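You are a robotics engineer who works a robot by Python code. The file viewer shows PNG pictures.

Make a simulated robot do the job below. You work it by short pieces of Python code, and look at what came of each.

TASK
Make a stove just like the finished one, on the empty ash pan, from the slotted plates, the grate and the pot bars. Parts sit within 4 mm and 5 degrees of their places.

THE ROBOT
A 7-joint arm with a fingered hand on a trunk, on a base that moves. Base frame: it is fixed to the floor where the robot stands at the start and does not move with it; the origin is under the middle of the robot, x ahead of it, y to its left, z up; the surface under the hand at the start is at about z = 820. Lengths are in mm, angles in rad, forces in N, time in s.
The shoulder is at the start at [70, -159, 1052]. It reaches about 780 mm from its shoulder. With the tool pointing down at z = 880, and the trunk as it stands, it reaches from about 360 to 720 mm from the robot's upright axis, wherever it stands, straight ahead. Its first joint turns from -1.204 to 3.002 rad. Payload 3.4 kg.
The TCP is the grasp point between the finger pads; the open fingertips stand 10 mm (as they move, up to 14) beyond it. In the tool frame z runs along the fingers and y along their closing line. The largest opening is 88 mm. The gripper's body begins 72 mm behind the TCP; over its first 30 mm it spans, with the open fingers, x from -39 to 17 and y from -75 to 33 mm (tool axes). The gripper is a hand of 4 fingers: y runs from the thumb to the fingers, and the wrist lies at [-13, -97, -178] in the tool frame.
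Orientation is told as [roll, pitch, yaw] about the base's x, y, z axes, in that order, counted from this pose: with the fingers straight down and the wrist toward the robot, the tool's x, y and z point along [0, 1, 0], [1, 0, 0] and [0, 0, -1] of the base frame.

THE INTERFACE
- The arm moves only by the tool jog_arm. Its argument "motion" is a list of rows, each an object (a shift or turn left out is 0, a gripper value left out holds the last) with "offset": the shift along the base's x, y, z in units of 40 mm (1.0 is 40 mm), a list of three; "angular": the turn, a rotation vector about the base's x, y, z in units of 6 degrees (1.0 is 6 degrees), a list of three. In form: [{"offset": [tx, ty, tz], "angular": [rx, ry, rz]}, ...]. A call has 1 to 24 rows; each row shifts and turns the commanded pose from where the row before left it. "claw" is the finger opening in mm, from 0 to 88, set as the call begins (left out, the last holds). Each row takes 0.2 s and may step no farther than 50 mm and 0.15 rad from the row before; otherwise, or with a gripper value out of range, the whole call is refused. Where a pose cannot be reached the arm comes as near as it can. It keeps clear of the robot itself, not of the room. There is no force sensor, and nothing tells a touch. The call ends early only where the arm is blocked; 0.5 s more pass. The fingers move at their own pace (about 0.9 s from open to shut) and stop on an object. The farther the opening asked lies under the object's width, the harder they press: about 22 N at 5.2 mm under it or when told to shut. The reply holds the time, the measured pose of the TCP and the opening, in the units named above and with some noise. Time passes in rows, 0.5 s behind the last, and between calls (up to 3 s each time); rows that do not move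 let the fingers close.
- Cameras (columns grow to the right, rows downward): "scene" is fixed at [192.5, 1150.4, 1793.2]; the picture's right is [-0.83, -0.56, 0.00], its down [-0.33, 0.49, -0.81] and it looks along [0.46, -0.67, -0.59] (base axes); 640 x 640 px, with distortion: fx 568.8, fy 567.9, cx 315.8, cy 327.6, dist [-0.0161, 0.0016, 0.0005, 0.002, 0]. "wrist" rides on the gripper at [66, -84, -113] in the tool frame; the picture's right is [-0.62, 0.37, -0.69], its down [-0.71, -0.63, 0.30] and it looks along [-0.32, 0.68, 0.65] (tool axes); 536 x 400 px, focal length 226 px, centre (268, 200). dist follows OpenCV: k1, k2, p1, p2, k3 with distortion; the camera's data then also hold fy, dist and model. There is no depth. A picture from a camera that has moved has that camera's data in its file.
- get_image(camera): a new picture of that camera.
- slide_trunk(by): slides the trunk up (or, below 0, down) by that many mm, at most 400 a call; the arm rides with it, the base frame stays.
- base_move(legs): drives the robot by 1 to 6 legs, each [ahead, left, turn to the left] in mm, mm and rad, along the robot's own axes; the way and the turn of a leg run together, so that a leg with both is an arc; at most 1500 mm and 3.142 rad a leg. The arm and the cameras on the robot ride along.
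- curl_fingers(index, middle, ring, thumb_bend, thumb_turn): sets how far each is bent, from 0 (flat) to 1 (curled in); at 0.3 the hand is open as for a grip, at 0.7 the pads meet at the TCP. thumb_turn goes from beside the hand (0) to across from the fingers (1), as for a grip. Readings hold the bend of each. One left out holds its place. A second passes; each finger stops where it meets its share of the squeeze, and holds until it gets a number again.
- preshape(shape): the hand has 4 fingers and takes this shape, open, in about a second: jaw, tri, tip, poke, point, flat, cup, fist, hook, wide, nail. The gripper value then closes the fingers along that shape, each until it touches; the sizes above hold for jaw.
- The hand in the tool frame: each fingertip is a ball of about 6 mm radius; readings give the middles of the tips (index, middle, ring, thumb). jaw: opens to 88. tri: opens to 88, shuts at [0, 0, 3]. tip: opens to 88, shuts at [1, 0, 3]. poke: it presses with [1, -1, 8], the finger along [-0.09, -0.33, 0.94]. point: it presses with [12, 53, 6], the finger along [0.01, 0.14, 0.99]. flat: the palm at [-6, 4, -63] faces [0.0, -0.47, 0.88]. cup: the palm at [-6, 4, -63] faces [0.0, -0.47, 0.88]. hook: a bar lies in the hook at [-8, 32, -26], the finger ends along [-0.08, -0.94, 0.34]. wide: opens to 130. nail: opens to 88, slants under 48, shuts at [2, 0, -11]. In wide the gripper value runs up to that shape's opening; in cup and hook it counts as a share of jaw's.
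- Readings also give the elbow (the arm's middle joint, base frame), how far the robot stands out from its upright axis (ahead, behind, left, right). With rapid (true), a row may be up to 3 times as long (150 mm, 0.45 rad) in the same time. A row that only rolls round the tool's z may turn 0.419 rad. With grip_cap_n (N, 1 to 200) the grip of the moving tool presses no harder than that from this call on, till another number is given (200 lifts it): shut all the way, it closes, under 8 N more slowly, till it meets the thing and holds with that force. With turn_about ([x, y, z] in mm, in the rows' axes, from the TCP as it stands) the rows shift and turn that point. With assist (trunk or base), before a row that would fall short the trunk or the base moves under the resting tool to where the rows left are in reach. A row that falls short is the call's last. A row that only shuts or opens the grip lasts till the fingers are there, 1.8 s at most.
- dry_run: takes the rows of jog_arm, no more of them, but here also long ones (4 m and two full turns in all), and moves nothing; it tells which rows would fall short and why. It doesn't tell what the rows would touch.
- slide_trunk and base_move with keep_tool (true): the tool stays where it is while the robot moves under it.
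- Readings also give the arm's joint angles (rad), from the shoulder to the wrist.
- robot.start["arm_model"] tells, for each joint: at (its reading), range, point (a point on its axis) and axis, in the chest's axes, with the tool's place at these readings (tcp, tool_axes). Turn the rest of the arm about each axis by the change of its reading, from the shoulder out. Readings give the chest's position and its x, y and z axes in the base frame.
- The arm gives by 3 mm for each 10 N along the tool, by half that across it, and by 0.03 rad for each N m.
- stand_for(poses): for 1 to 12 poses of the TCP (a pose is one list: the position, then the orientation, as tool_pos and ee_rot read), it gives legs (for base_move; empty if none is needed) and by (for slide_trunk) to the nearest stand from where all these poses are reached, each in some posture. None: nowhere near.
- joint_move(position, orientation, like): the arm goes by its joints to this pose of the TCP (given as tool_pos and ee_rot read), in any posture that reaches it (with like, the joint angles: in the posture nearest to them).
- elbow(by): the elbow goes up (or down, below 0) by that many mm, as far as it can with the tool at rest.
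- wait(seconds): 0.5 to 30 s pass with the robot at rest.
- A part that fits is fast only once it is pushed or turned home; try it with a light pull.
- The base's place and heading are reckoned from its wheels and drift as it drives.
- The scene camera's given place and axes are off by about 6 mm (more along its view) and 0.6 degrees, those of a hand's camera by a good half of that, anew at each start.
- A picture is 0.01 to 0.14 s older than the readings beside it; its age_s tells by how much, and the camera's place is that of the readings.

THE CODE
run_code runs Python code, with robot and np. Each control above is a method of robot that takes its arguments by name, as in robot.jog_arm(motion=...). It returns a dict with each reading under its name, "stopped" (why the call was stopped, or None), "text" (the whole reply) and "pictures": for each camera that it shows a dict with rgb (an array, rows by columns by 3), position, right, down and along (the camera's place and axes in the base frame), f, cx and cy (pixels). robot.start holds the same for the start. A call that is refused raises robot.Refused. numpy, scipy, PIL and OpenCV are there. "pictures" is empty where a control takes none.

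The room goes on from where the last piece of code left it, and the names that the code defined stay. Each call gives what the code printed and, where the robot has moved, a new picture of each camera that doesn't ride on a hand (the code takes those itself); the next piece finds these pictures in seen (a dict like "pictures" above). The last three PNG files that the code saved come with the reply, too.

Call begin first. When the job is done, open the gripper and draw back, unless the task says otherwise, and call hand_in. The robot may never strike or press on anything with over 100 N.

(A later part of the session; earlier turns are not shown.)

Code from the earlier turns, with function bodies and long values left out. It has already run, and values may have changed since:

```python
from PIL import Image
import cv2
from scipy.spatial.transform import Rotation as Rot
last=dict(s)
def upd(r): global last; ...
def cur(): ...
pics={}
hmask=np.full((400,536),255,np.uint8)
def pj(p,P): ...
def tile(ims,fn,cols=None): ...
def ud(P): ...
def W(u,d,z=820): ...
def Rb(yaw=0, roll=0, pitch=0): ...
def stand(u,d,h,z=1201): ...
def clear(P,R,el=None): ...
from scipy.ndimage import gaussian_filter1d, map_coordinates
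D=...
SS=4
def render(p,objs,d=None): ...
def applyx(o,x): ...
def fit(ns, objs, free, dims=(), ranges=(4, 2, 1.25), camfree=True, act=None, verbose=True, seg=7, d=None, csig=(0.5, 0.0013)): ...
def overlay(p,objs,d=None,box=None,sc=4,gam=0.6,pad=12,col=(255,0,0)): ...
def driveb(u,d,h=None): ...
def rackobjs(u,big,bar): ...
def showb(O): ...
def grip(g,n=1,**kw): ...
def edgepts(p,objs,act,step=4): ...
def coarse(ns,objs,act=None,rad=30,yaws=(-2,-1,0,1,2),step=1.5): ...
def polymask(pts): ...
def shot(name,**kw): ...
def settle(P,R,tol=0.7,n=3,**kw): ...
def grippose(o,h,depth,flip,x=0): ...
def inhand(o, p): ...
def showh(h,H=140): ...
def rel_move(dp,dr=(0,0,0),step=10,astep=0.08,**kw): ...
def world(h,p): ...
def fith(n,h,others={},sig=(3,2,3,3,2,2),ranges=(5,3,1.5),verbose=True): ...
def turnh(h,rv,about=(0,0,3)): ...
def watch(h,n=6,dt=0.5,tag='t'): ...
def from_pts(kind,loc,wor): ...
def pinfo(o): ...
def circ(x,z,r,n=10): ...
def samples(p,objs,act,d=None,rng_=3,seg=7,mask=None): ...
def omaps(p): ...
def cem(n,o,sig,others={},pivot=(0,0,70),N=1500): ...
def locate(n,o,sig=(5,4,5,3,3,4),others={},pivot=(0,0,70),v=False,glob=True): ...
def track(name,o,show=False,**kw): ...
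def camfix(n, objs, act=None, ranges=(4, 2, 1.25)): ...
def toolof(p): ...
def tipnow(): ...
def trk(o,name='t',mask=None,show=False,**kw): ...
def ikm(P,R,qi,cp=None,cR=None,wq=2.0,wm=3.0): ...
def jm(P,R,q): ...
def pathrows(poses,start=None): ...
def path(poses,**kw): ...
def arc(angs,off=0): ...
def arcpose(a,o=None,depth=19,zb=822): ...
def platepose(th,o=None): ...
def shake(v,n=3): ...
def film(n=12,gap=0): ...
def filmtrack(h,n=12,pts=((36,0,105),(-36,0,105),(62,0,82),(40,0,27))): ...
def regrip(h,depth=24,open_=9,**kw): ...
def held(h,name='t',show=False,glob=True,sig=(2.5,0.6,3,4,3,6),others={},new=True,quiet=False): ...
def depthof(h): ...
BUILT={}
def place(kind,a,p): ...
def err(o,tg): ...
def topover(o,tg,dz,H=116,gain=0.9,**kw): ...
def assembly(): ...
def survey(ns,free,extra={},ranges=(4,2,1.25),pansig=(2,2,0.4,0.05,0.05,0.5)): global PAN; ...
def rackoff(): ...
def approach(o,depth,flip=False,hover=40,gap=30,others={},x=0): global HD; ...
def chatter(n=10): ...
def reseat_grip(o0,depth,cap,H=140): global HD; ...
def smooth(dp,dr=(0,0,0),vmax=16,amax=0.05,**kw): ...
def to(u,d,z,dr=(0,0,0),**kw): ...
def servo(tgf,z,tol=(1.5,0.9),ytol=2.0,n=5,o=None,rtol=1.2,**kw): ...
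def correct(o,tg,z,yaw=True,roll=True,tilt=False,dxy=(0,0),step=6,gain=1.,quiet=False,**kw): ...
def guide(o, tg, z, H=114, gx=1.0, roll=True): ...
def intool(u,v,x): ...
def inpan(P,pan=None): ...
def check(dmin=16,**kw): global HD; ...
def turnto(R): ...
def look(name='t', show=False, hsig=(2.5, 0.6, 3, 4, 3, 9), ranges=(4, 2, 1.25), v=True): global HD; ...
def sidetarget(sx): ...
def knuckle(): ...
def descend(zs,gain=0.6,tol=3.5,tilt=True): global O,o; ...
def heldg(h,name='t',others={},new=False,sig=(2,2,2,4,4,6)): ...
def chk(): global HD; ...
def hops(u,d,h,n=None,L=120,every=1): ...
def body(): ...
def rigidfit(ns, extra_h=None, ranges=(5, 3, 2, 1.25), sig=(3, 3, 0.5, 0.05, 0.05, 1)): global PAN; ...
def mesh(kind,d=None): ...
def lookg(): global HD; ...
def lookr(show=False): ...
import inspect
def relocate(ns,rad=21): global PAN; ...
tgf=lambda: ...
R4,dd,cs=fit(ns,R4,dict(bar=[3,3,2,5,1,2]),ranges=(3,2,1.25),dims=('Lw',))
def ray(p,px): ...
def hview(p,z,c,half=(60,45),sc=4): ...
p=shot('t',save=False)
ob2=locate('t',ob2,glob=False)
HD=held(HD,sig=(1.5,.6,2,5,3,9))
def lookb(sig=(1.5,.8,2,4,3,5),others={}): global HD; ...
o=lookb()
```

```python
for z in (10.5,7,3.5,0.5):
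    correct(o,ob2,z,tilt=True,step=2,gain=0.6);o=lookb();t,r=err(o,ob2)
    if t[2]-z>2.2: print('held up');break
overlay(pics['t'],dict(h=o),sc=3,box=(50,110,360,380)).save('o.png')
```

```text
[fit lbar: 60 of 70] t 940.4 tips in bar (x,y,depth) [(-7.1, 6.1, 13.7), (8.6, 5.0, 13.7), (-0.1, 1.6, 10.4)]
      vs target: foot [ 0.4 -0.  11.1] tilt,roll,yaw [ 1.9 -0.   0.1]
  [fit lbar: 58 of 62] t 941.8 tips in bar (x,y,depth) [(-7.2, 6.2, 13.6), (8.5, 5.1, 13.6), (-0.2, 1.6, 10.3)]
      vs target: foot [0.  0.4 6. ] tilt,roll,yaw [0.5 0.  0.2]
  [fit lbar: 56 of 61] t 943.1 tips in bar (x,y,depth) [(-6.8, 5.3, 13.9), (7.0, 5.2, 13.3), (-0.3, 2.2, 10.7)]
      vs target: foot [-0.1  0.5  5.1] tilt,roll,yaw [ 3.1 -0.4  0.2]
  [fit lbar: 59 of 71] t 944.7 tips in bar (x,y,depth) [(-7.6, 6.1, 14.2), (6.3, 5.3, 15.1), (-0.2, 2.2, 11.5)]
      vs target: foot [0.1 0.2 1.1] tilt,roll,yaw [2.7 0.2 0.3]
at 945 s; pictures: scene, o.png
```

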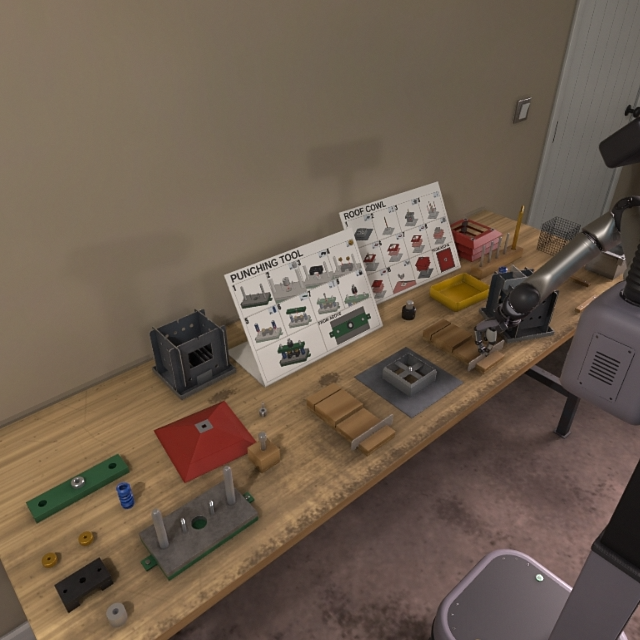

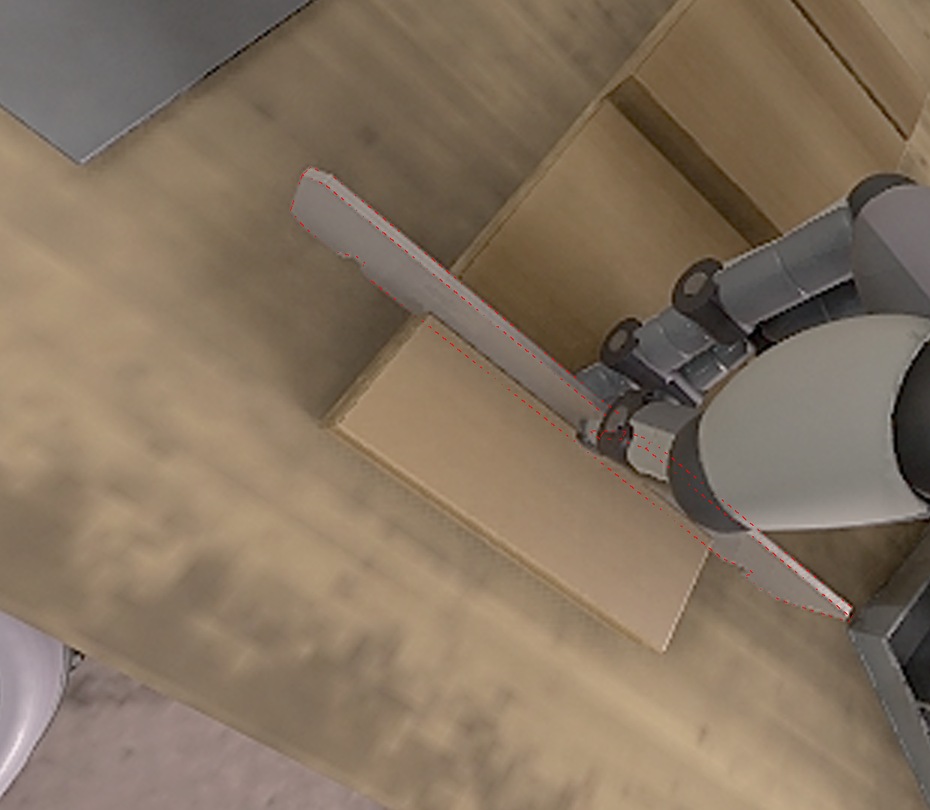

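```python
grip(22,n=2)
p=shot('t',save=False);ob3=locate('t',ob2,sig=(2,1,2,4,2,2),pivot=(0,0,0));err(ob3,ob2)
a=overlay(pics['t'],dict(h=ob3),sc=3,box=(50,110,360,380))
rel_move([0,0,22],step=6)
p=shot('t',save=False);ob3=locate('t',ob3,sig=(2,1,2,4,2,2),pivot=(0,0,0));err(ob3,ob2)
tile([a,overlay(pics['t'],dict(h=ob3),sc=3,box=(50,110,360,380))],'o.png')
```

```text
gap 26.6 bend [0.58, 0.58, 0.95, 0.59, 1.0] tips [[7.6, 19.3, 2.6], [-8.8, 19.3, 3.3], [-21.0, -6.1, -46.8], [-0.5, -18.1, 2.0]]
  [fit lbar: 59 of 70]       vs target: foot [0.1 0.6 0.1] tilt,roll,yaw [-0.1 -0.3  0. ]
  [fit lbar: 49 of 59]       vs target: foot [-0.3  0.5  0.3] tilt,roll,yaw [-0.4 -1.8 -0.3]
at 949 s; pictures: scene, o.png
```

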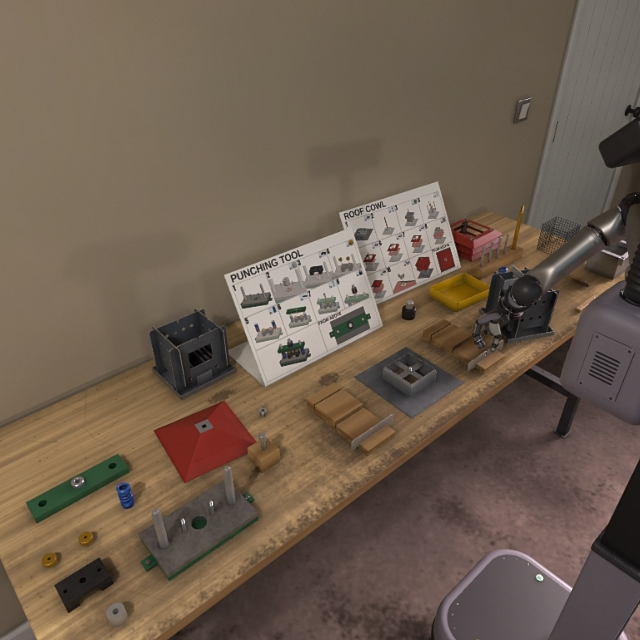

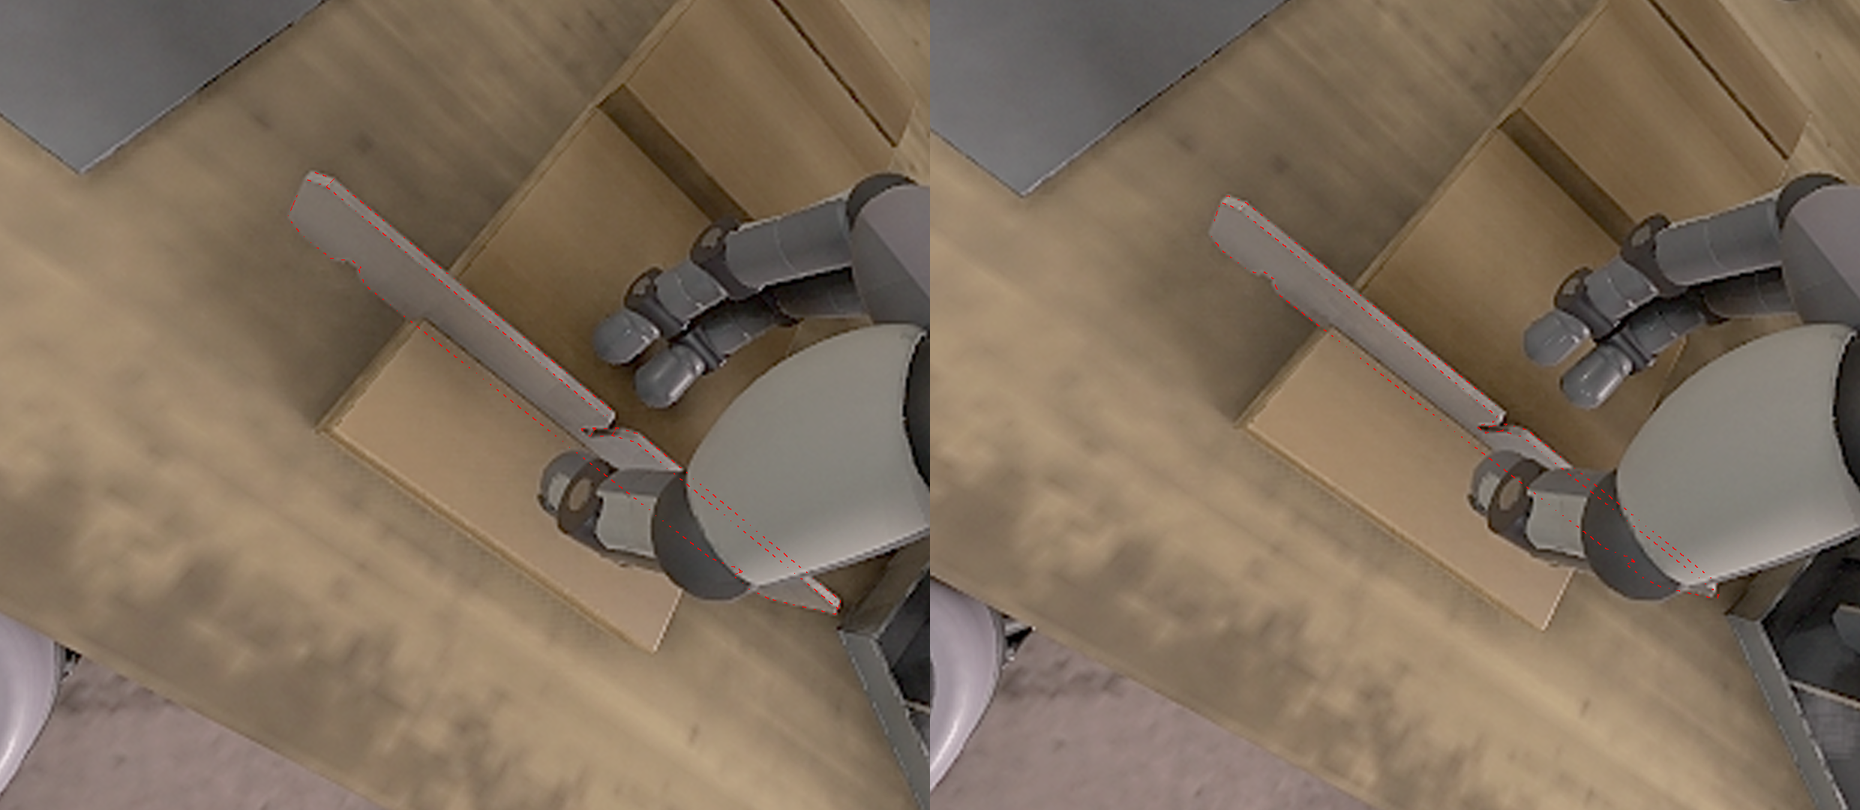

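```python
ob4=approach(ob2,10,gap=22,x=-14)
grip(0,grip_cap_n=11)
o=lookb();err(o,ob2)
rel_move([0,0,6],step=3);o=lookb();err(o,ob2)
upd(robot.wait(seconds=2));o=lookb();err(o,ob2)
overlay(pics['t'],dict(h=o),sc=3,box=(50,110,360,380)).save('o.png')
```

```text
gap 23.9 bend [0.6, 0.61, 0.95, 0.58, 1.0] tips [[7.9, 17.2, 3.6], [-7.0, 16.9, 2.6], [-21.0, -6.1, -46.8], [-0.5, -18.1, 2.0]]
at [485.9 -83.7 888.8] [ -0.11  -0.4  -17.88] err [-0.38 -2.43  0.28] [-0.16  0.26  0.21] gap 23.9
   clear {'card': 296, 'wall': 550, 'bench': 59} q [2.042, 1.087, 0.464, 2.354, 0.393, 0.932, -1.347]
at [487.1 -87.3 852.3] [ -0.11  -0.4  -17.88] err [-1.53  0.92  0.78] [-0.16  0.26  0.21] gap 23.9
  [fit lbar: 59 of 65] grip point in tool [ 0.68 -0.17  3.06]
  [fit lbar: 47 of 58] grip point in tool [-0.46 -0.36  0.31]
gap 0.0 bend [0.7, 0.71, 0.97, 0.69, 1.0] tips [[8.2, 2.9, 2.0], [-7.9, 2.5, 2.6], [-20.5, -5.6, -49.8], [-0.2, -7.1, 1.2]]
  [fit lbar: 47 of 60] t 955.6 tips in bar (x,y,depth) [(-22.0, 5.4, 13.6), (-6.1, 5.0, 12.5), (-14.4, -5.1, 10.6)]
      vs target: foot [-0.1  0.9  0.1] tilt,roll,yaw [ 2.1 -0.3 -0.1]
  [fit lbar: 56 of 63] t 956.9 tips in bar (x,y,depth) [(-22.2, 4.4, 13.6), (-6.7, 5.8, 13.9), (-14.0, -4.3, 11.0)]
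      vs target: foot [-0.4  0.2  6.7] tilt,roll,yaw [4.3 2.5 0.4]
  [fit lbar: 57 of 63] t 959.5 tips in bar (x,y,depth) [(-22.2, 4.0, 12.9), (-6.7, 5.5, 13.3), (-14.0, -4.7, 10.4)]
      vs target: foot [-0.3  0.6  6.2] tilt,roll,yaw [4.3 2.  0.1]
at 959 s; pictures: scene, o.png
```

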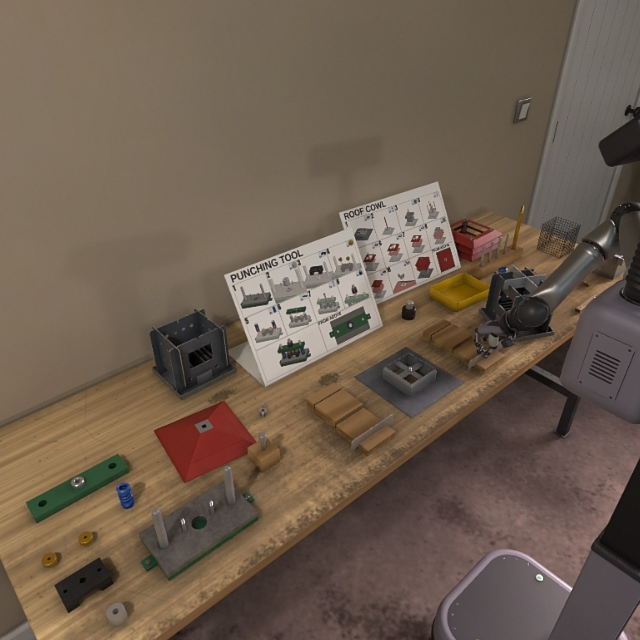

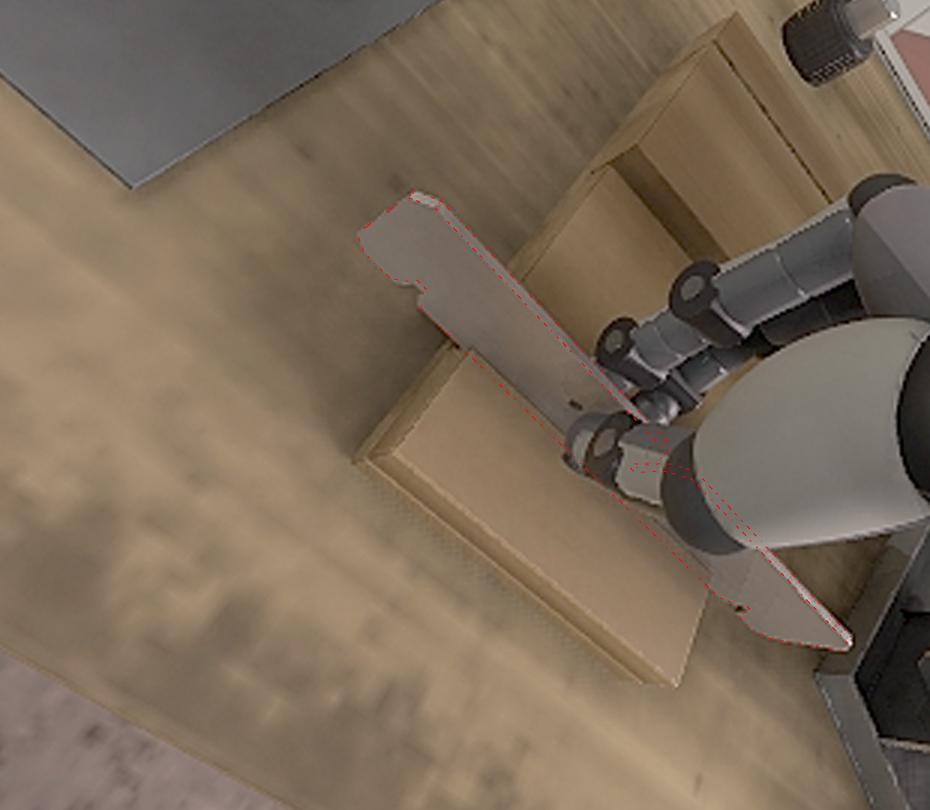

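```python
rel_move([0,0,10],step=3);o=lookb(sig=(1.5,.8,2,7,3,8));err(o,ob2)
a=overlay(pics['t'],dict(h=o),sc=3,box=(50,110,360,380))
upd(robot.wait(seconds=4));o=lookb(sig=(1.5,.8,2,7,3,8));err(o,ob2)
tile([a,overlay(pics['t'],dict(h=o),sc=3,box=(50,110,360,380))],'o.png')
```

```text
[fit lbar: 59 of 68] t 961.3 tips in bar (x,y,depth) [(-21.5, 5.2, 13.7), (-7.9, 5.6, 12.6), (-14.7, -3.9, 13.6)]
      vs target: foot [ 0.8 -2.6 16. ] tilt,roll,yaw [-2.9  4.1  2.5]
  [fit lbar: 59 of 66] t 965.8 tips in bar (x,y,depth) [(-20.5, 5.9, 14.3), (-7.3, 5.9, 14.4), (-14.7, -4.2, 15.6)]
      vs target: foot [ 1.6 -5.  18.1] tilt,roll,yaw [-8.4  2.7 -2.2]
at 966 s; pictures: scene, o.png
```

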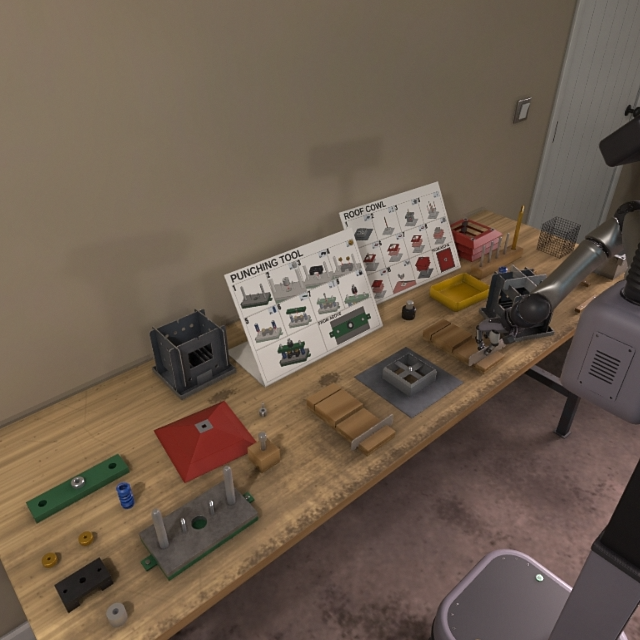

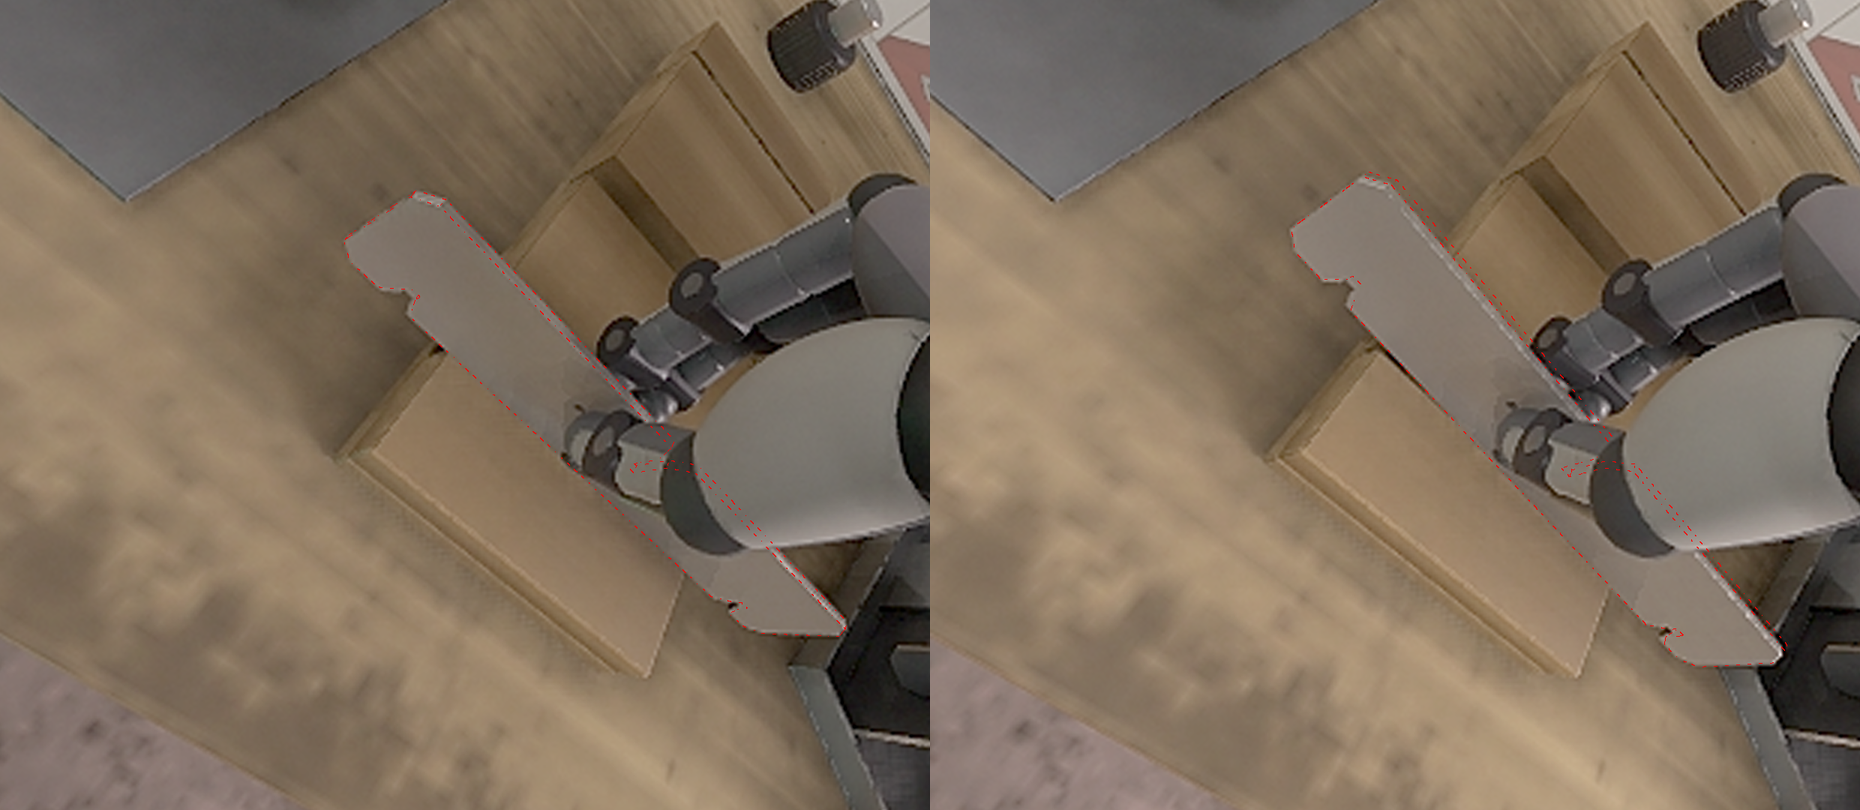

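```python
def score(n,o,others={}):
    p=pics[n];objs=[o]+list(others.values());S=samples(p,objs,[0],None,1.5,4);V=mesh(o[0])[0]@o[1].T+o[2]
    if len(S)==0: return 0
    r=(pj(p,V[S[:,1].astype(int)]*(1-S[:,3:4])+V[S[:,2].astype(int)]*S[:,3:4])*S[:,4:6]).sum(1)-S[:,6]
    return float((np.exp(-(r/0.45)**2)/(S[:,7]**2+0.1**2)).sum()*0.025)
def lookb(sig=(1.5,.8,2,6,3,7),others={},new=True,K=6,v=True):
    global HD
    p=shot('t',save=False) if new else pics['t'];tp=p['tips'];g=(tp[3]+(tp[0]+tp[1])/2)/2;l=HD[1].T@(g-HD[2]);o0=world(HD,p)
    st=[o0,cem('t',o0,sig,others,(l[0],0,l[2]))];res=[]
    def ref(s):
        o=fit(['t'],dict(b=s,**others),dict(b=(2,2,2,3,3,3)),ranges=(2,1.25),camfree=False,verbose=False,seg=4)[0]['b'];res.append((score('t',o,others),o))
    for s in st: ref(s)
    b=max(res,key=lambda x:x[0])[1]
    for x in [(0,0,0,.06,0,0),(0,0,0,-.06,0,0),(0,1.5,0,.05,0,0),(0,-1.5,0,-.05,0,0),(0,1.5,0,0,0,0),(0,-1.5,0,0,0,0)][:K]: ref(applyx(b,np.array(x,float)))
    sc,o=max(res,key=lambda x:x[0]);HD=inhand(o,p);l=np.array([HD[1].T@(tp[i]-HD[2]) for i in(0,1,3)]);l[:,2]=32-l[:,2]
    R=HD[1];Rn=R@np.diag([1,-1,-1.]) if R[0,0]>0 else R@np.diag([-1,1,-1.])
    if v: print('t',last['t'],'score',round(sc),'tips',l.round(1).tolist(),'rot',np.degrees(Rot.from_matrix(Rn).as_rotvec()).round(1))
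    return o
ims=[]
o=lookb(new=False);err(o,ob2);ims.append(overlay(pics['t'],dict(h=o),sc=3,box=(90,150,320,360)))
for i in range(2):
    upd(robot.wait(seconds=2));o=lookb();err(o,ob2);ims.append(overlay(pics['t'],dict(h=o),sc=3,box=(90,150,320,360)))
tile(ims,'o.png')
```

```text
t 965.8 score 44 tips [[-20.5, 5.2, 13.6], [-7.3, 5.3, 13.7], [-14.7, -4.9, 15.0]] rot [8.7 2.6 2.3]
      vs target: foot [ 1.7 -4.6 17.4] tilt,roll,yaw [-8.8  2.4 -2.4]
t 968.3 score 42 tips [[-20.2, 5.1, 13.4], [-8.5, 4.6, 13.0], [-14.4, -5.0, 14.8]] rot [9.5 3.9 2.3]
      vs target: foot [ 1.  -4.8 16.9] tilt,roll,yaw [-9.6  3.7 -2.3]
t 970.8 score 47 tips [[-22.1, 4.3, 14.3], [-7.3, 5.2, 12.3], [-13.2, -4.6, 13.9]] rot [11.   2.7  5.8]
      vs target: foot [ 2.1 -6.  17.2] tilt,roll,yaw [-11.1   2.5  -5.9]
at 971 s; pictures: scene
```

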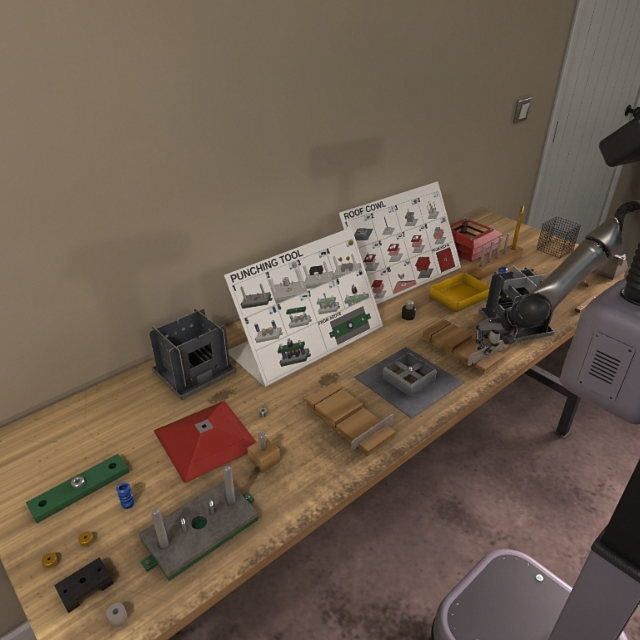

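```python
ims=[]
for i in range(3):
    upd(robot.wait(seconds=3));o=lookb();ims.append(overlay(pics['t'],dict(h=o),sc=3,box=(90,150,320,360)))
tile(ims,'o2.png')
```

```text
t 974.3 score 46 tips [[-22.4, 5.8, 14.4], [-7.5, 6.4, 13.5], [-13.3, -3.6, 13.9]] rot [10.   2.9  3.5]
t 977.8 score 40 tips [[-22.6, 6.3, 14.9], [-5.6, 5.4, 14.6], [-13.7, -3.4, 14.4]] rot [10.7  4.1  1.7]
t 981.3 score 44 tips [[-22.5, 5.8, 15.0], [-6.0, 5.3, 14.6], [-13.8, -3.2, 14.6]] rot [10.1  2.9  2.6]
at 981 s; pictures: scene
```

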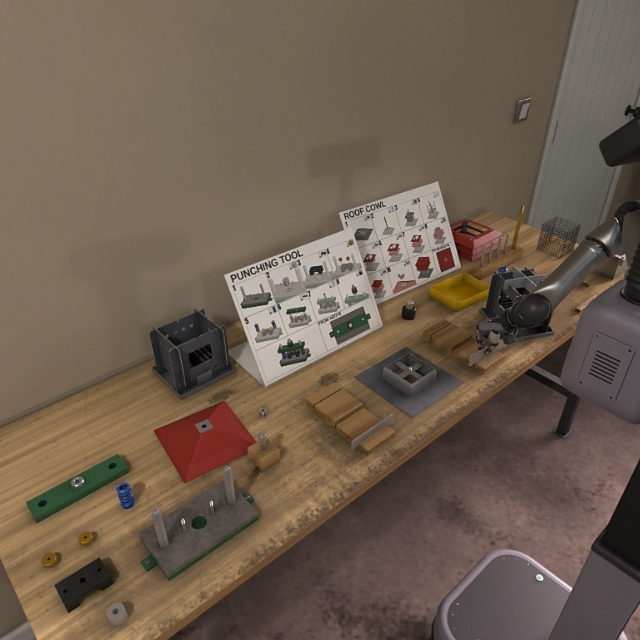

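```python
def chk():
    o=lookb(K=2);tp=pics['t']['tips'];dep=np.mean([32-(HD[1].T@(tp[i]-HD[2]))[2] for i in(0,1,3)])
    print('      tool',ud(cur()[0]),cur()[0][2],'base',ud(last['robot x, y, heading'][:2]))
    if dep<9 or dep>24: raise Exception('grip slipping')
smooth([0,0,40]);chk()
to(50,140,975);chk()
hops(470,-250,0)
overlay(pics['t'],dict(h=world(HD,pics['t'])),sc=2,box=(0,60,536,400)).save('o.png')
```

```text
t 983.5 score 53 tips [[-22.0, 5.9, 14.2], [-6.0, 5.2, 14.5], [-14.2, -2.8, 14.8]] rot [11.3  4.5 -0.3]
      tool [47.15 78.86] 905.6 base [ 231.98 -322.59]
t 986.4 score 41 tips [[-23.7, 5.8, 14.7], [-4.8, 5.2, 13.5], [-13.5, -4.5, 13.8]] rot [10.1  3.9 -1. ]
      tool [ 48.86 142.37] 975.1 base [ 231.98 -322.59]
t 988.4 score 34 tips [[-23.4, 8.2, 15.9], [-4.5, 7.7, 14.5], [-13.3, -1.9, 13.5]] rot [ 2.1  4.6 -1.1]
      tool [128.89 166.98] 975.0 base [ 312.23 -298.66]
t 990.3 score 34 tips [[-23.4, 7.6, 15.1], [-4.5, 7.0, 13.6], [-13.3, -2.5, 12.7]] rot [ 2.2  4.6 -1.2]
      tool [210.88 190.84] 975.0 base [ 396.7 -275.6]
t 992.5 score 29 tips [[-23.9, 6.6, 13.8], [-4.9, 6.1, 12.4], [-13.7, -3.5, 11.5]] rot [ 2.3  4.4 -0.8]
      tool [284.89 217.35] 973.8 base [ 470.97 -250.41]
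at 993 s; pictures: scene, o.png
```

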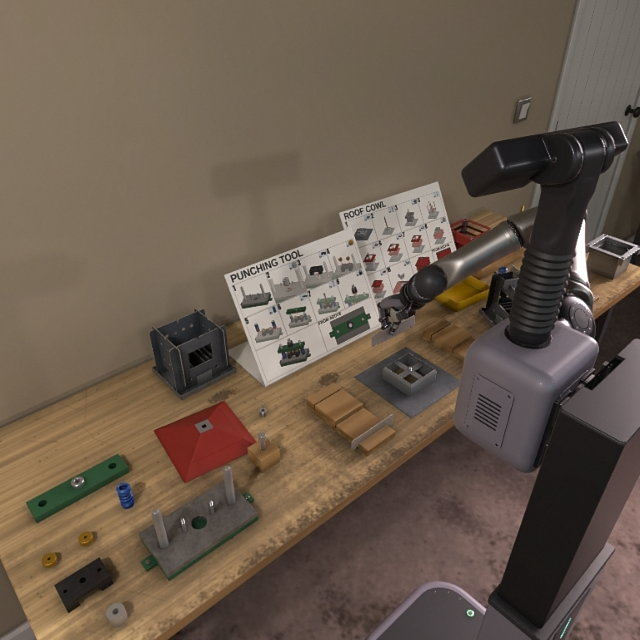

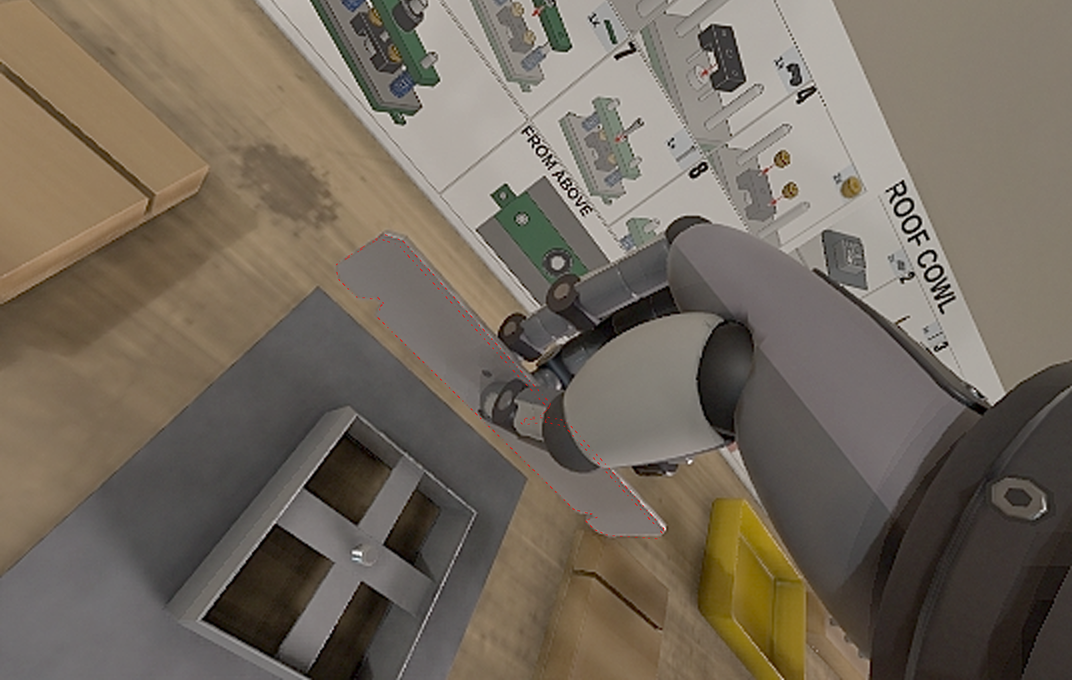

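```python
print(last['fingertips'],last['bend'],last['finger_gap'])
o=lookb();o=lookb(new=False)
a=overlay(pics['t'],dict(h=o),sc=4,box=(140,150,360,350))
b=Image.fromarray(((pics['t']['rgb']/255.)**.6*255).astype(np.uint8)).crop((140,150,360,350)).resize((880,800),Image.LANCZOS)
tile([a,b],'o.png')
```

```text
[[8.0, 1.6, 3.3], [-11.0, 1.5, 3.4], [-21.9, -2.5, -54.9], [-2.5, -8.2, 1.4]] [0.71, 0.71, 1.0, 0.68, 1.0] 0.0
t 993.1 score 30 tips [[-24.0, 6.1, 13.2], [-5.0, 5.7, 11.9], [-13.8, -3.9, 10.9]] rot [ 2.5  4.2 -0.6]
t 993.1 score 31 tips [[-24.1, 5.9, 13.0], [-5.1, 5.6, 11.7], [-13.8, -4.0, 10.8]] rot [ 2.6  4.1 -0.6]
at 993 s; pictures: scene, o.png
```

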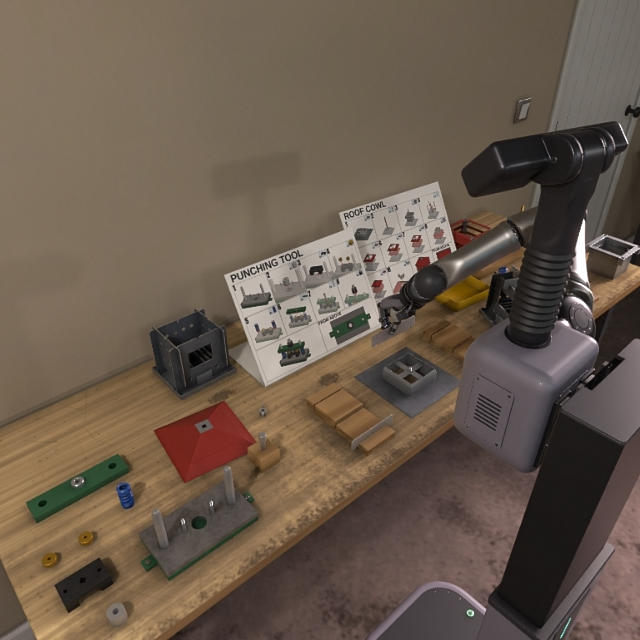

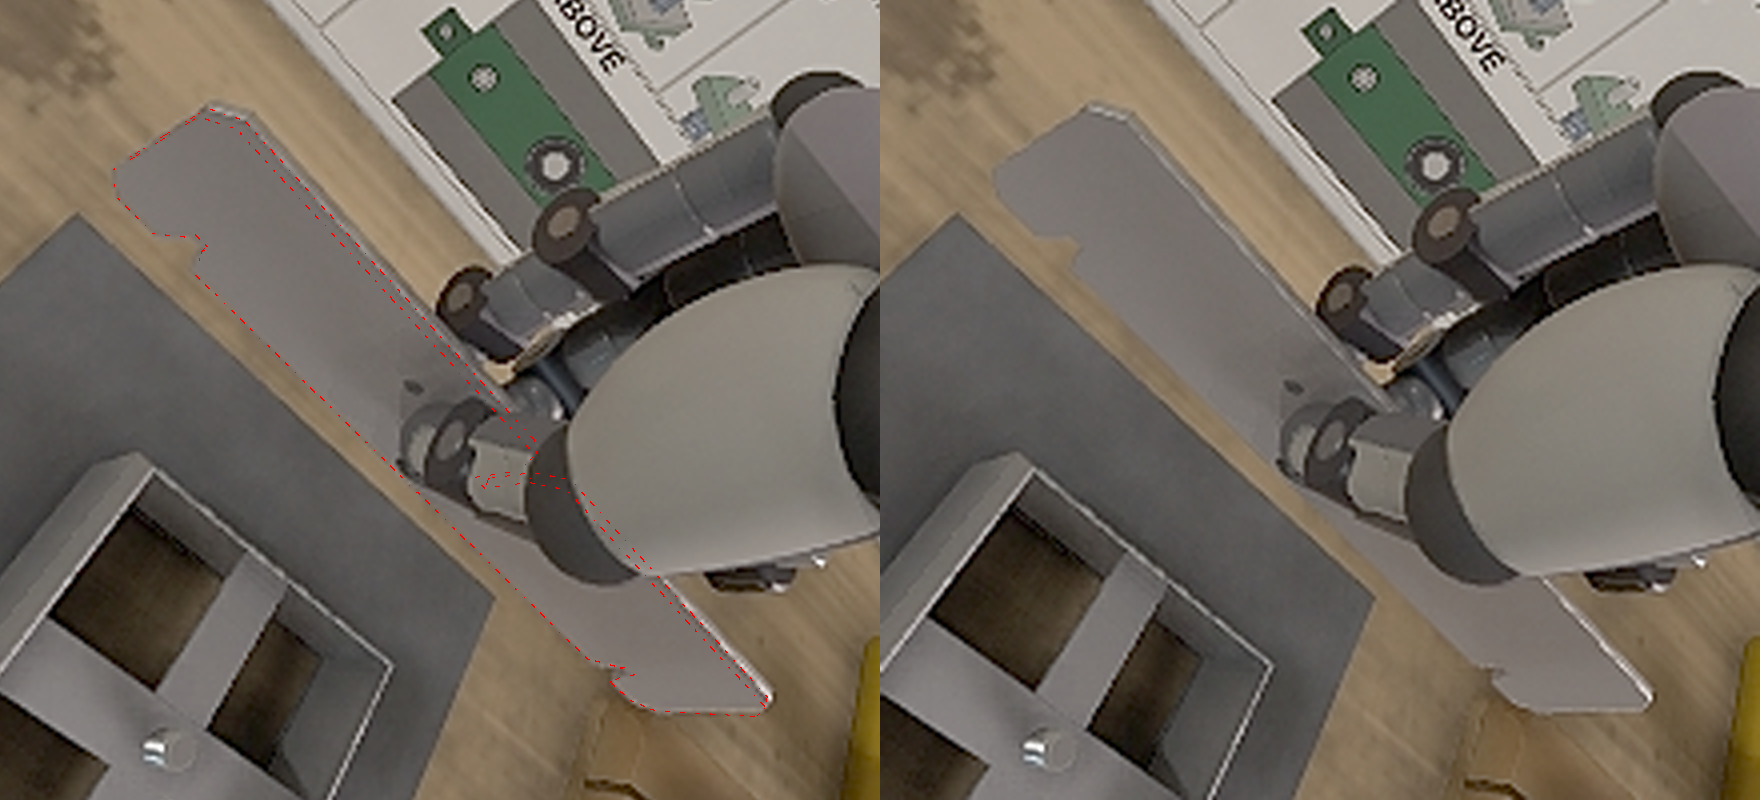

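```python
src=inspect.getsource(lookb).replace("[(0,0,0,.06,0,0),(0,0,0,-.06,0,0),(0,1.5,0,.05,0,0),(0,-1.5,0,-.05,0,0),(0,1.5,0,0,0,0),(0,-1.5,0,0,0,0)]","[(0,0,0,.12,0,0),(0,0,0,-.12,0,0),(0,1.5,0,.08,0,0),(0,-1.5,0,-.08,0,0),(0,0,0,.06,0,0),(0,0,0,-.06,0,0),(0,1.5,0,0,0,0),(0,-1.5,0,0,0,0)]").replace("K=6","K=8")
exec(src)
o=lookb(new=False);o=lookb(new=False)
overlay(pics['t'],dict(h=o),sc=4,box=(140,150,360,350)).save('o.png')
```

```text
t 993.1 score 33 tips [[-24.0, 5.3, 14.5], [-5.0, 4.8, 13.2], [-13.8, -4.9, 13.4]] rot [ 9.4  4.2 -0.9]
t 993.1 score 34 tips [[-24.0, 5.9, 15.1], [-5.0, 5.3, 13.8], [-13.8, -4.3, 14.0]] rot [ 9.1  4.4 -1.1]
at 993 s; pictures: o.png
```

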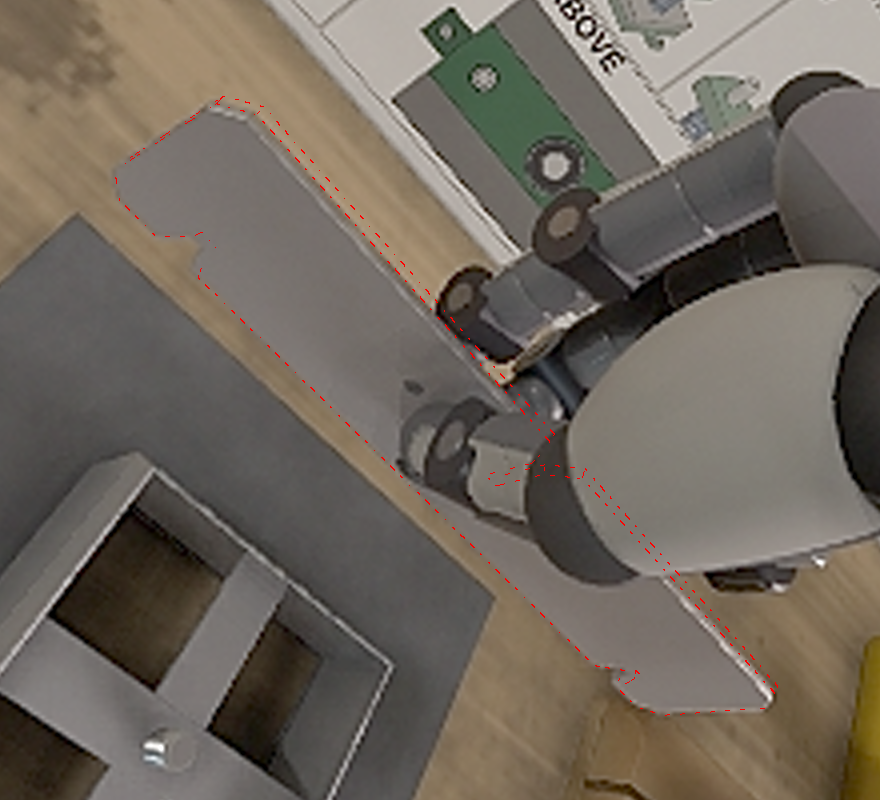

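```python
def tiltscan(n,o,others={},ts=np.arange(-9,9.1,1.)):
    p=pics[n];img=np.sqrt(p['rgb'].astype(np.float32)/255)*160;mask=p.get('mask',hmask);L=D['Lw'] if o[0]=='lbar' else D['Uw']
    xs=np.arange(-L+8,L-7.9,3.);P=o[2]+np.c_[xs,0*xs,0*xs+32]@o[1].T;uv=pj(p,P);tg=pj(p,P+o[1][:,0])-uv;tg/=np.linalg.norm(tg,axis=1)[:,None];nr=np.c_[-tg[:,1],tg[:,0]]
    xl=np.arange(-10,10.01,0.25);G=uv[:,None]+xl[None,:,None]*nr[:,None];g=np.round(G).astype(int);ok=(mask[g[...,1].clip(0,399),g[...,0].clip(0,535)][:,12:-12]>0).all(1)&(abs(xs)>7)
    G=G[ok];pr=cv2.remap(img,G[...,0].astype(np.float32),G[...,1].astype(np.float32),cv2.INTER_CUBIC)[:,12:-12];g=np.round((G+.5)*SS-.5).astype(int);E=[];cand=[]
    for a in ts:
        oo=applyx(o,np.array([0,0,0,np.radians(a),0,0]));ID,_=render(p,[oo]);lab=ID[g[...,1],g[...,0]];e=[]
        for l,Y in zip(lab,pr):
            run=np.r_[0,np.cumsum(l[1:]!=l[:-1])];A=(run[:,None]==np.arange(run[-1]+1)).astype(float)
            A=(1.6*gaussian_filter1d(A,2.2,axis=0,mode='nearest')-0.6*gaussian_filter1d(A,4.6,axis=0,mode='nearest'))[12:-12];Y=Y-Y.mean(0)
            r=Y-A@np.linalg.solve(A.T@A+0.15*np.eye(A.shape[1]),A.T@Y);e.append(((r**2).sum()+30)/((Y**2).sum()+30))
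        E.append(np.mean(e));cand.append(oo)
    i=int(np.argmin(E));return cand[i],np.array(E)
oo,E=tiltscan('t',o);print(E.round(2))
src=src.replace("    for x in [(0,0,0,.12","    ref(tiltscan('t',b)[0]);res[-1]=(res[-1][0]*1.25,res[-1][1])\n    for x in [(0,0,0,.12")
src=src.replace("sc,o=max(res,key=lambda x:x[0]);","sc,o=max(res,key=lambda x:x[0]);o=tiltscan('t',o)[0];o=fit(['t'],dict(b=o,**others),dict(b=(1,1,1,1,2,2)),ranges=(1.25,1.),camfree=False,verbose=False,seg=4)[0]['b'];")
exec(src)
o=lookb(new=False,K=0);o=lookb(new=False,K=0)
overlay(pics['t'],dict(h=o),sc=4,box=(140,150,360,350)).save('o.png')
```

```text
[0.87 0.84 0.81 0.78 0.75 0.71 0.64 0.54 0.41 0.36 0.44 0.42 0.24 0.21 0.42 0.64 0.7  0.7  0.8 ]
t 993.1 score 39 tips [[-23.7, 6.9, 15.5], [-4.8, 6.3, 14.0], [-13.6, -3.3, 13.7]] rot [ 5.6  4.9 -1.2]
t 993.1 score 35 tips [[-23.7, 7.0, 15.6], [-4.8, 6.4, 14.1], [-13.6, -3.2, 13.8]] rot [ 5.6  5.1 -1.3]
at 993 s; pictures: o.png
```

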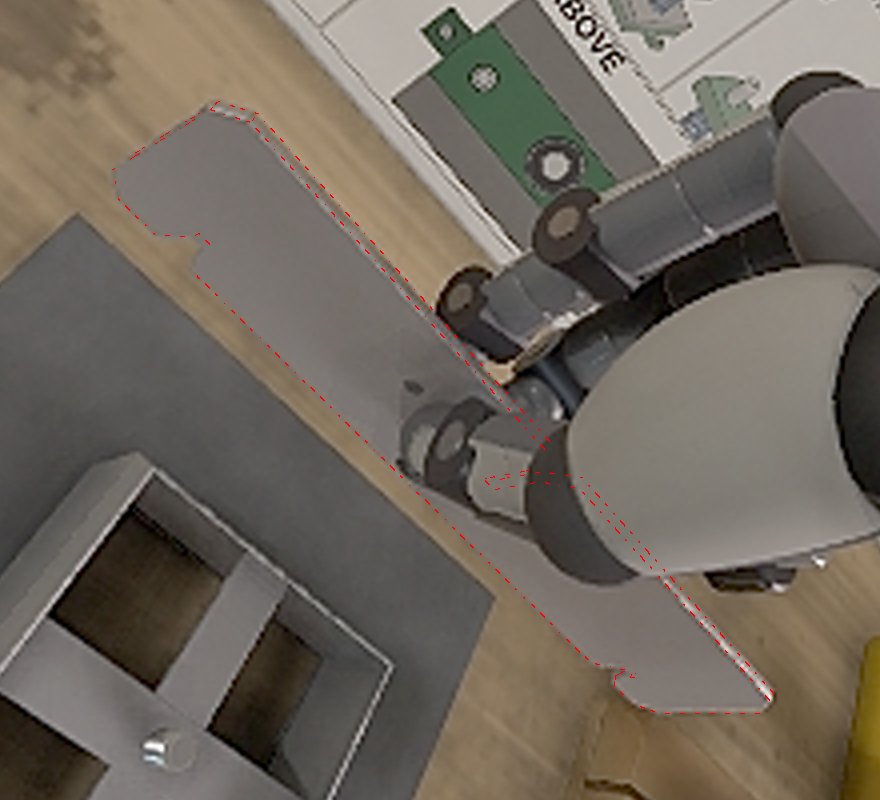

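```python
def chk():
    o=lookb(K=0);tp=pics['t']['tips'];dep=np.mean([32-(HD[1].T@(tp[i]-HD[2]))[2] for i in(0,1,3)])
    print('      tool',ud(cur()[0]),cur()[0][2],'base',ud(last['robot x, y, heading'][:2]))
    if dep<9 or dep>24: raise Exception('grip slipping')
smooth([0,0,35]);chk()
hops(820,-175,0)
q=last['joint angles']
for s in [(820,-90,0),(840,-70,0),(874,-57,10),(850,-90,5)]:
    cp,cR=stand(*s)
    for t,y in [((660,581,1010),0),((660,581,965),0)]:
        qq,e,el=ikm(W(*t),Rb(y),q,cp,cR);print(s,t,qq.round(2),round(e,1),ud(el).round(),el[2].round(),clear(W(*t),Rb(y),el))
```

```text
t 994.9 score 33 tips [[-23.5, 7.4, 16.3], [-4.6, 6.7, 14.6], [-13.5, -2.9, 14.3]] rot [ 5.4  5.5 -1.5]
      tool [282.72 217.02] 1009.2 base [ 470.97 -250.41]
t 996.5 score 46 tips [[-24.0, 6.0, 14.3], [-5.8, 6.2, 12.4], [-13.8, -4.2, 12.7]] rot [ 6.1  4.5 -0.8]
      tool [398.94 242.92] 1009.1 base [ 580.4  -219.81]
t 998.7 score 42 tips [[-23.9, 5.8, 15.1], [-5.7, 5.8, 13.0], [-13.7, -4.4, 13.9]] rot [ 9.1  4.8 -1.2]
      tool [523.46 262.85] 1009.5 base [ 710.93 -201.04]
t 1000.8 score 29 tips [[-23.8, 5.9, 14.1], [-5.6, 6.1, 12.1], [-13.6, -4.3, 12.4]] rot [ 5.9  4.3 -0.7]
      tool [629.14 289.31] 1010.4 base [ 812.09 -174.04]
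(820, -90, 0) (660, 581, 1010) [ 1.91  0.53  0.9   1.2   1.6   0.71 -2.4 ] 0.1 [539. 223.] 1268.0 {'card': 55, 'wall': 47, 'bench': 180}
(820, -90, 0) (660, 581, 965) [ 1.83  0.51  0.86  1.17  1.55  0.62 -2.34] 0.1 [545. 231.] 1249.0 {'card': 42, 'wall': 47, 'bench': 135}
(840, -70, 0) (660, 581, 1010) [ 1.98  0.62  0.84  1.33  1.56  0.68 -2.35] 0.1 [537. 228.] 1279.0 {'card': 55, 'wall': 47, 'bench': 180}
(840, -70, 0) (660, 581, 965) [ 1.9   0.59  0.79  1.3   1.5   0.59 -2.28] 0.1 [544. 237.] 1262.0 {'card': 42, 'wall': 47, 'bench': 135}
(874, -57, 10) (660, 581, 1010) [ 2.2   0.97  0.62  1.53  1.48  0.67 -2.35] 0.1 [540. 228.] 1284.0 {'card': 55, 'wall': 47, 'bench': 180}
(874, -57, 10) (660, 581, 965) [ 2.11  0.93  0.57  1.5   1.4   0.56 -2.25] 0.1 [548. 240.] 1273.0 {'card': 42, 'wall': 47, 'bench': 135}
(850, -90, 5) (660, 581, 1010) [ 1.97  0.72  0.83  1.27  1.59  0.69 -2.44] 0.1 [549. 221.] 1272.0 {'card': 55, 'wall': 47, 'bench': 180}
(850, -90, 5) (660, 581, 965) [ 1.89  0.7   0.79  1.25  1.54  0.59 -2.37] 0.1 [555. 229.] 1255.0 {'card': 42, 'wall': 47, 'bench': 135}
at 1001 s; pictures: scene
```

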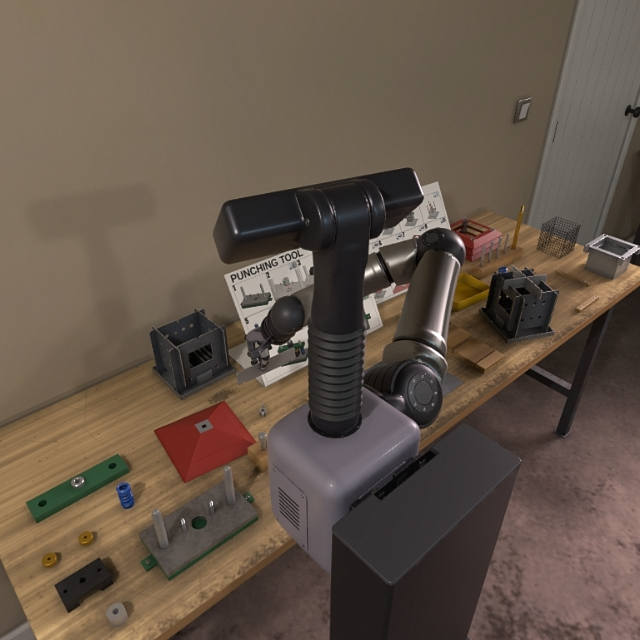

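```python
hops(845,-75,0,n=1)
to(675,450,1015);chk();shot('a1',save=False)
to(675,500,1015);chk();shot('a2',save=False)
to(670,545,1015);chk();shot('a3',save=False)
print(clear(*cur(),last['elbow']),last['joint angles'])
cs=relocate(['a1','a2','a3'])
def lookB(K=0,ranges=(4,2,1.25)):
    A=assembly();o=lookb(others=A,K=K);p=pics['t']
    O,dd,cs=fit(['t'],dict(A,h=o),{'pan':[1e-3]*6},act=list(A),ranges=ranges,verbose=False,csig=(2.0,0.003),seg=5)
    print('      cam shift',(cs[0]['C']-p['C']).round(1),end='');p['C'],p['R']=cs[0]['C'],cs[0]['R'];o=world(HD,p);return o,dict(A,h=o)
def lbartarget():
    a,b=[BUILT[k][2]+BUILT[k][1]@[0,0,112] for k in('sideL','sideR')];c=(a+b)/2;v=b-a;return place('lbar',np.degrees(np.arctan2(v[1],v[0])),[c[0],c[1],126])
tgf=lbartarget
o,O=lookB();err(o,tgf());print(inpan(tgf()[2]))
overlay(pics['t'],O,sc=2,box=(0,0,536,400)).save('o.png')
```

```text
t 1002.9 score 39 tips [[-23.9, 5.3, 13.7], [-5.7, 5.6, 11.7], [-13.6, -4.8, 12.0]] rot [ 5.9  4.4 -0.6]
      tool [661.   395.15] 1009.8 base [847.54 -69.83]
t 1005.1 score 58 tips [[-23.8, 5.8, 14.2], [-5.6, 6.0, 12.3], [-13.6, -4.3, 12.6]] rot [ 6.1  4.5 -0.8]
      tool [674.22 447.85] 1014.7 base [847.54 -69.83]
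t 1008.0 score 50 tips [[-23.8, 5.7, 14.2], [-5.6, 6.0, 12.1], [-14.7, -4.5, 13.2]] rot [ 5.8  4.9 -0.4]
      tool [677.03 501.59] 1014.3 base [847.54 -69.83]
t 1011.2 score 56 tips [[-23.7, 5.3, 14.7], [-5.5, 5.7, 12.8], [-14.5, -4.8, 14.4]] rot [ 9.1  4.3 -0. ]
      tool [668.86 544.7 ] 1016.8 base [847.54 -69.83]
{'card': 67, 'wall': 84, 'bench': 187} [2.147, 0.618, 0.674, 1.552, 1.477, 0.658, -2.108]
coarse [-3.  -7.5  0. ] 0 score 1333.0 next 867.0
n [190, 300, 519] med 0.13 inl 0.91
   a d [-0.83 -1.16  0.24  0.01 -0.02 -0.17] sd [0.36 0.35 0.27 0.04 0.03 0.05]
pan [1125.54  346.88  820.27] [637.94 578.24] -107.21
t 1012.2 score 56 tips [[-23.7, 5.6, 15.1], [-5.5, 6.0, 13.1], [-14.5, -4.5, 14.7]] rot [ 9.   4.4 -0.1]
      cam shift [-0.1  0.1  0.1]      vs target: foot [-16.  -41.9  48.3] tilt,roll,yaw [-8.9  4.  -0.6]
[ -0.35   0.31 126.  ]
at 1012 s; pictures: scene, o.png
```

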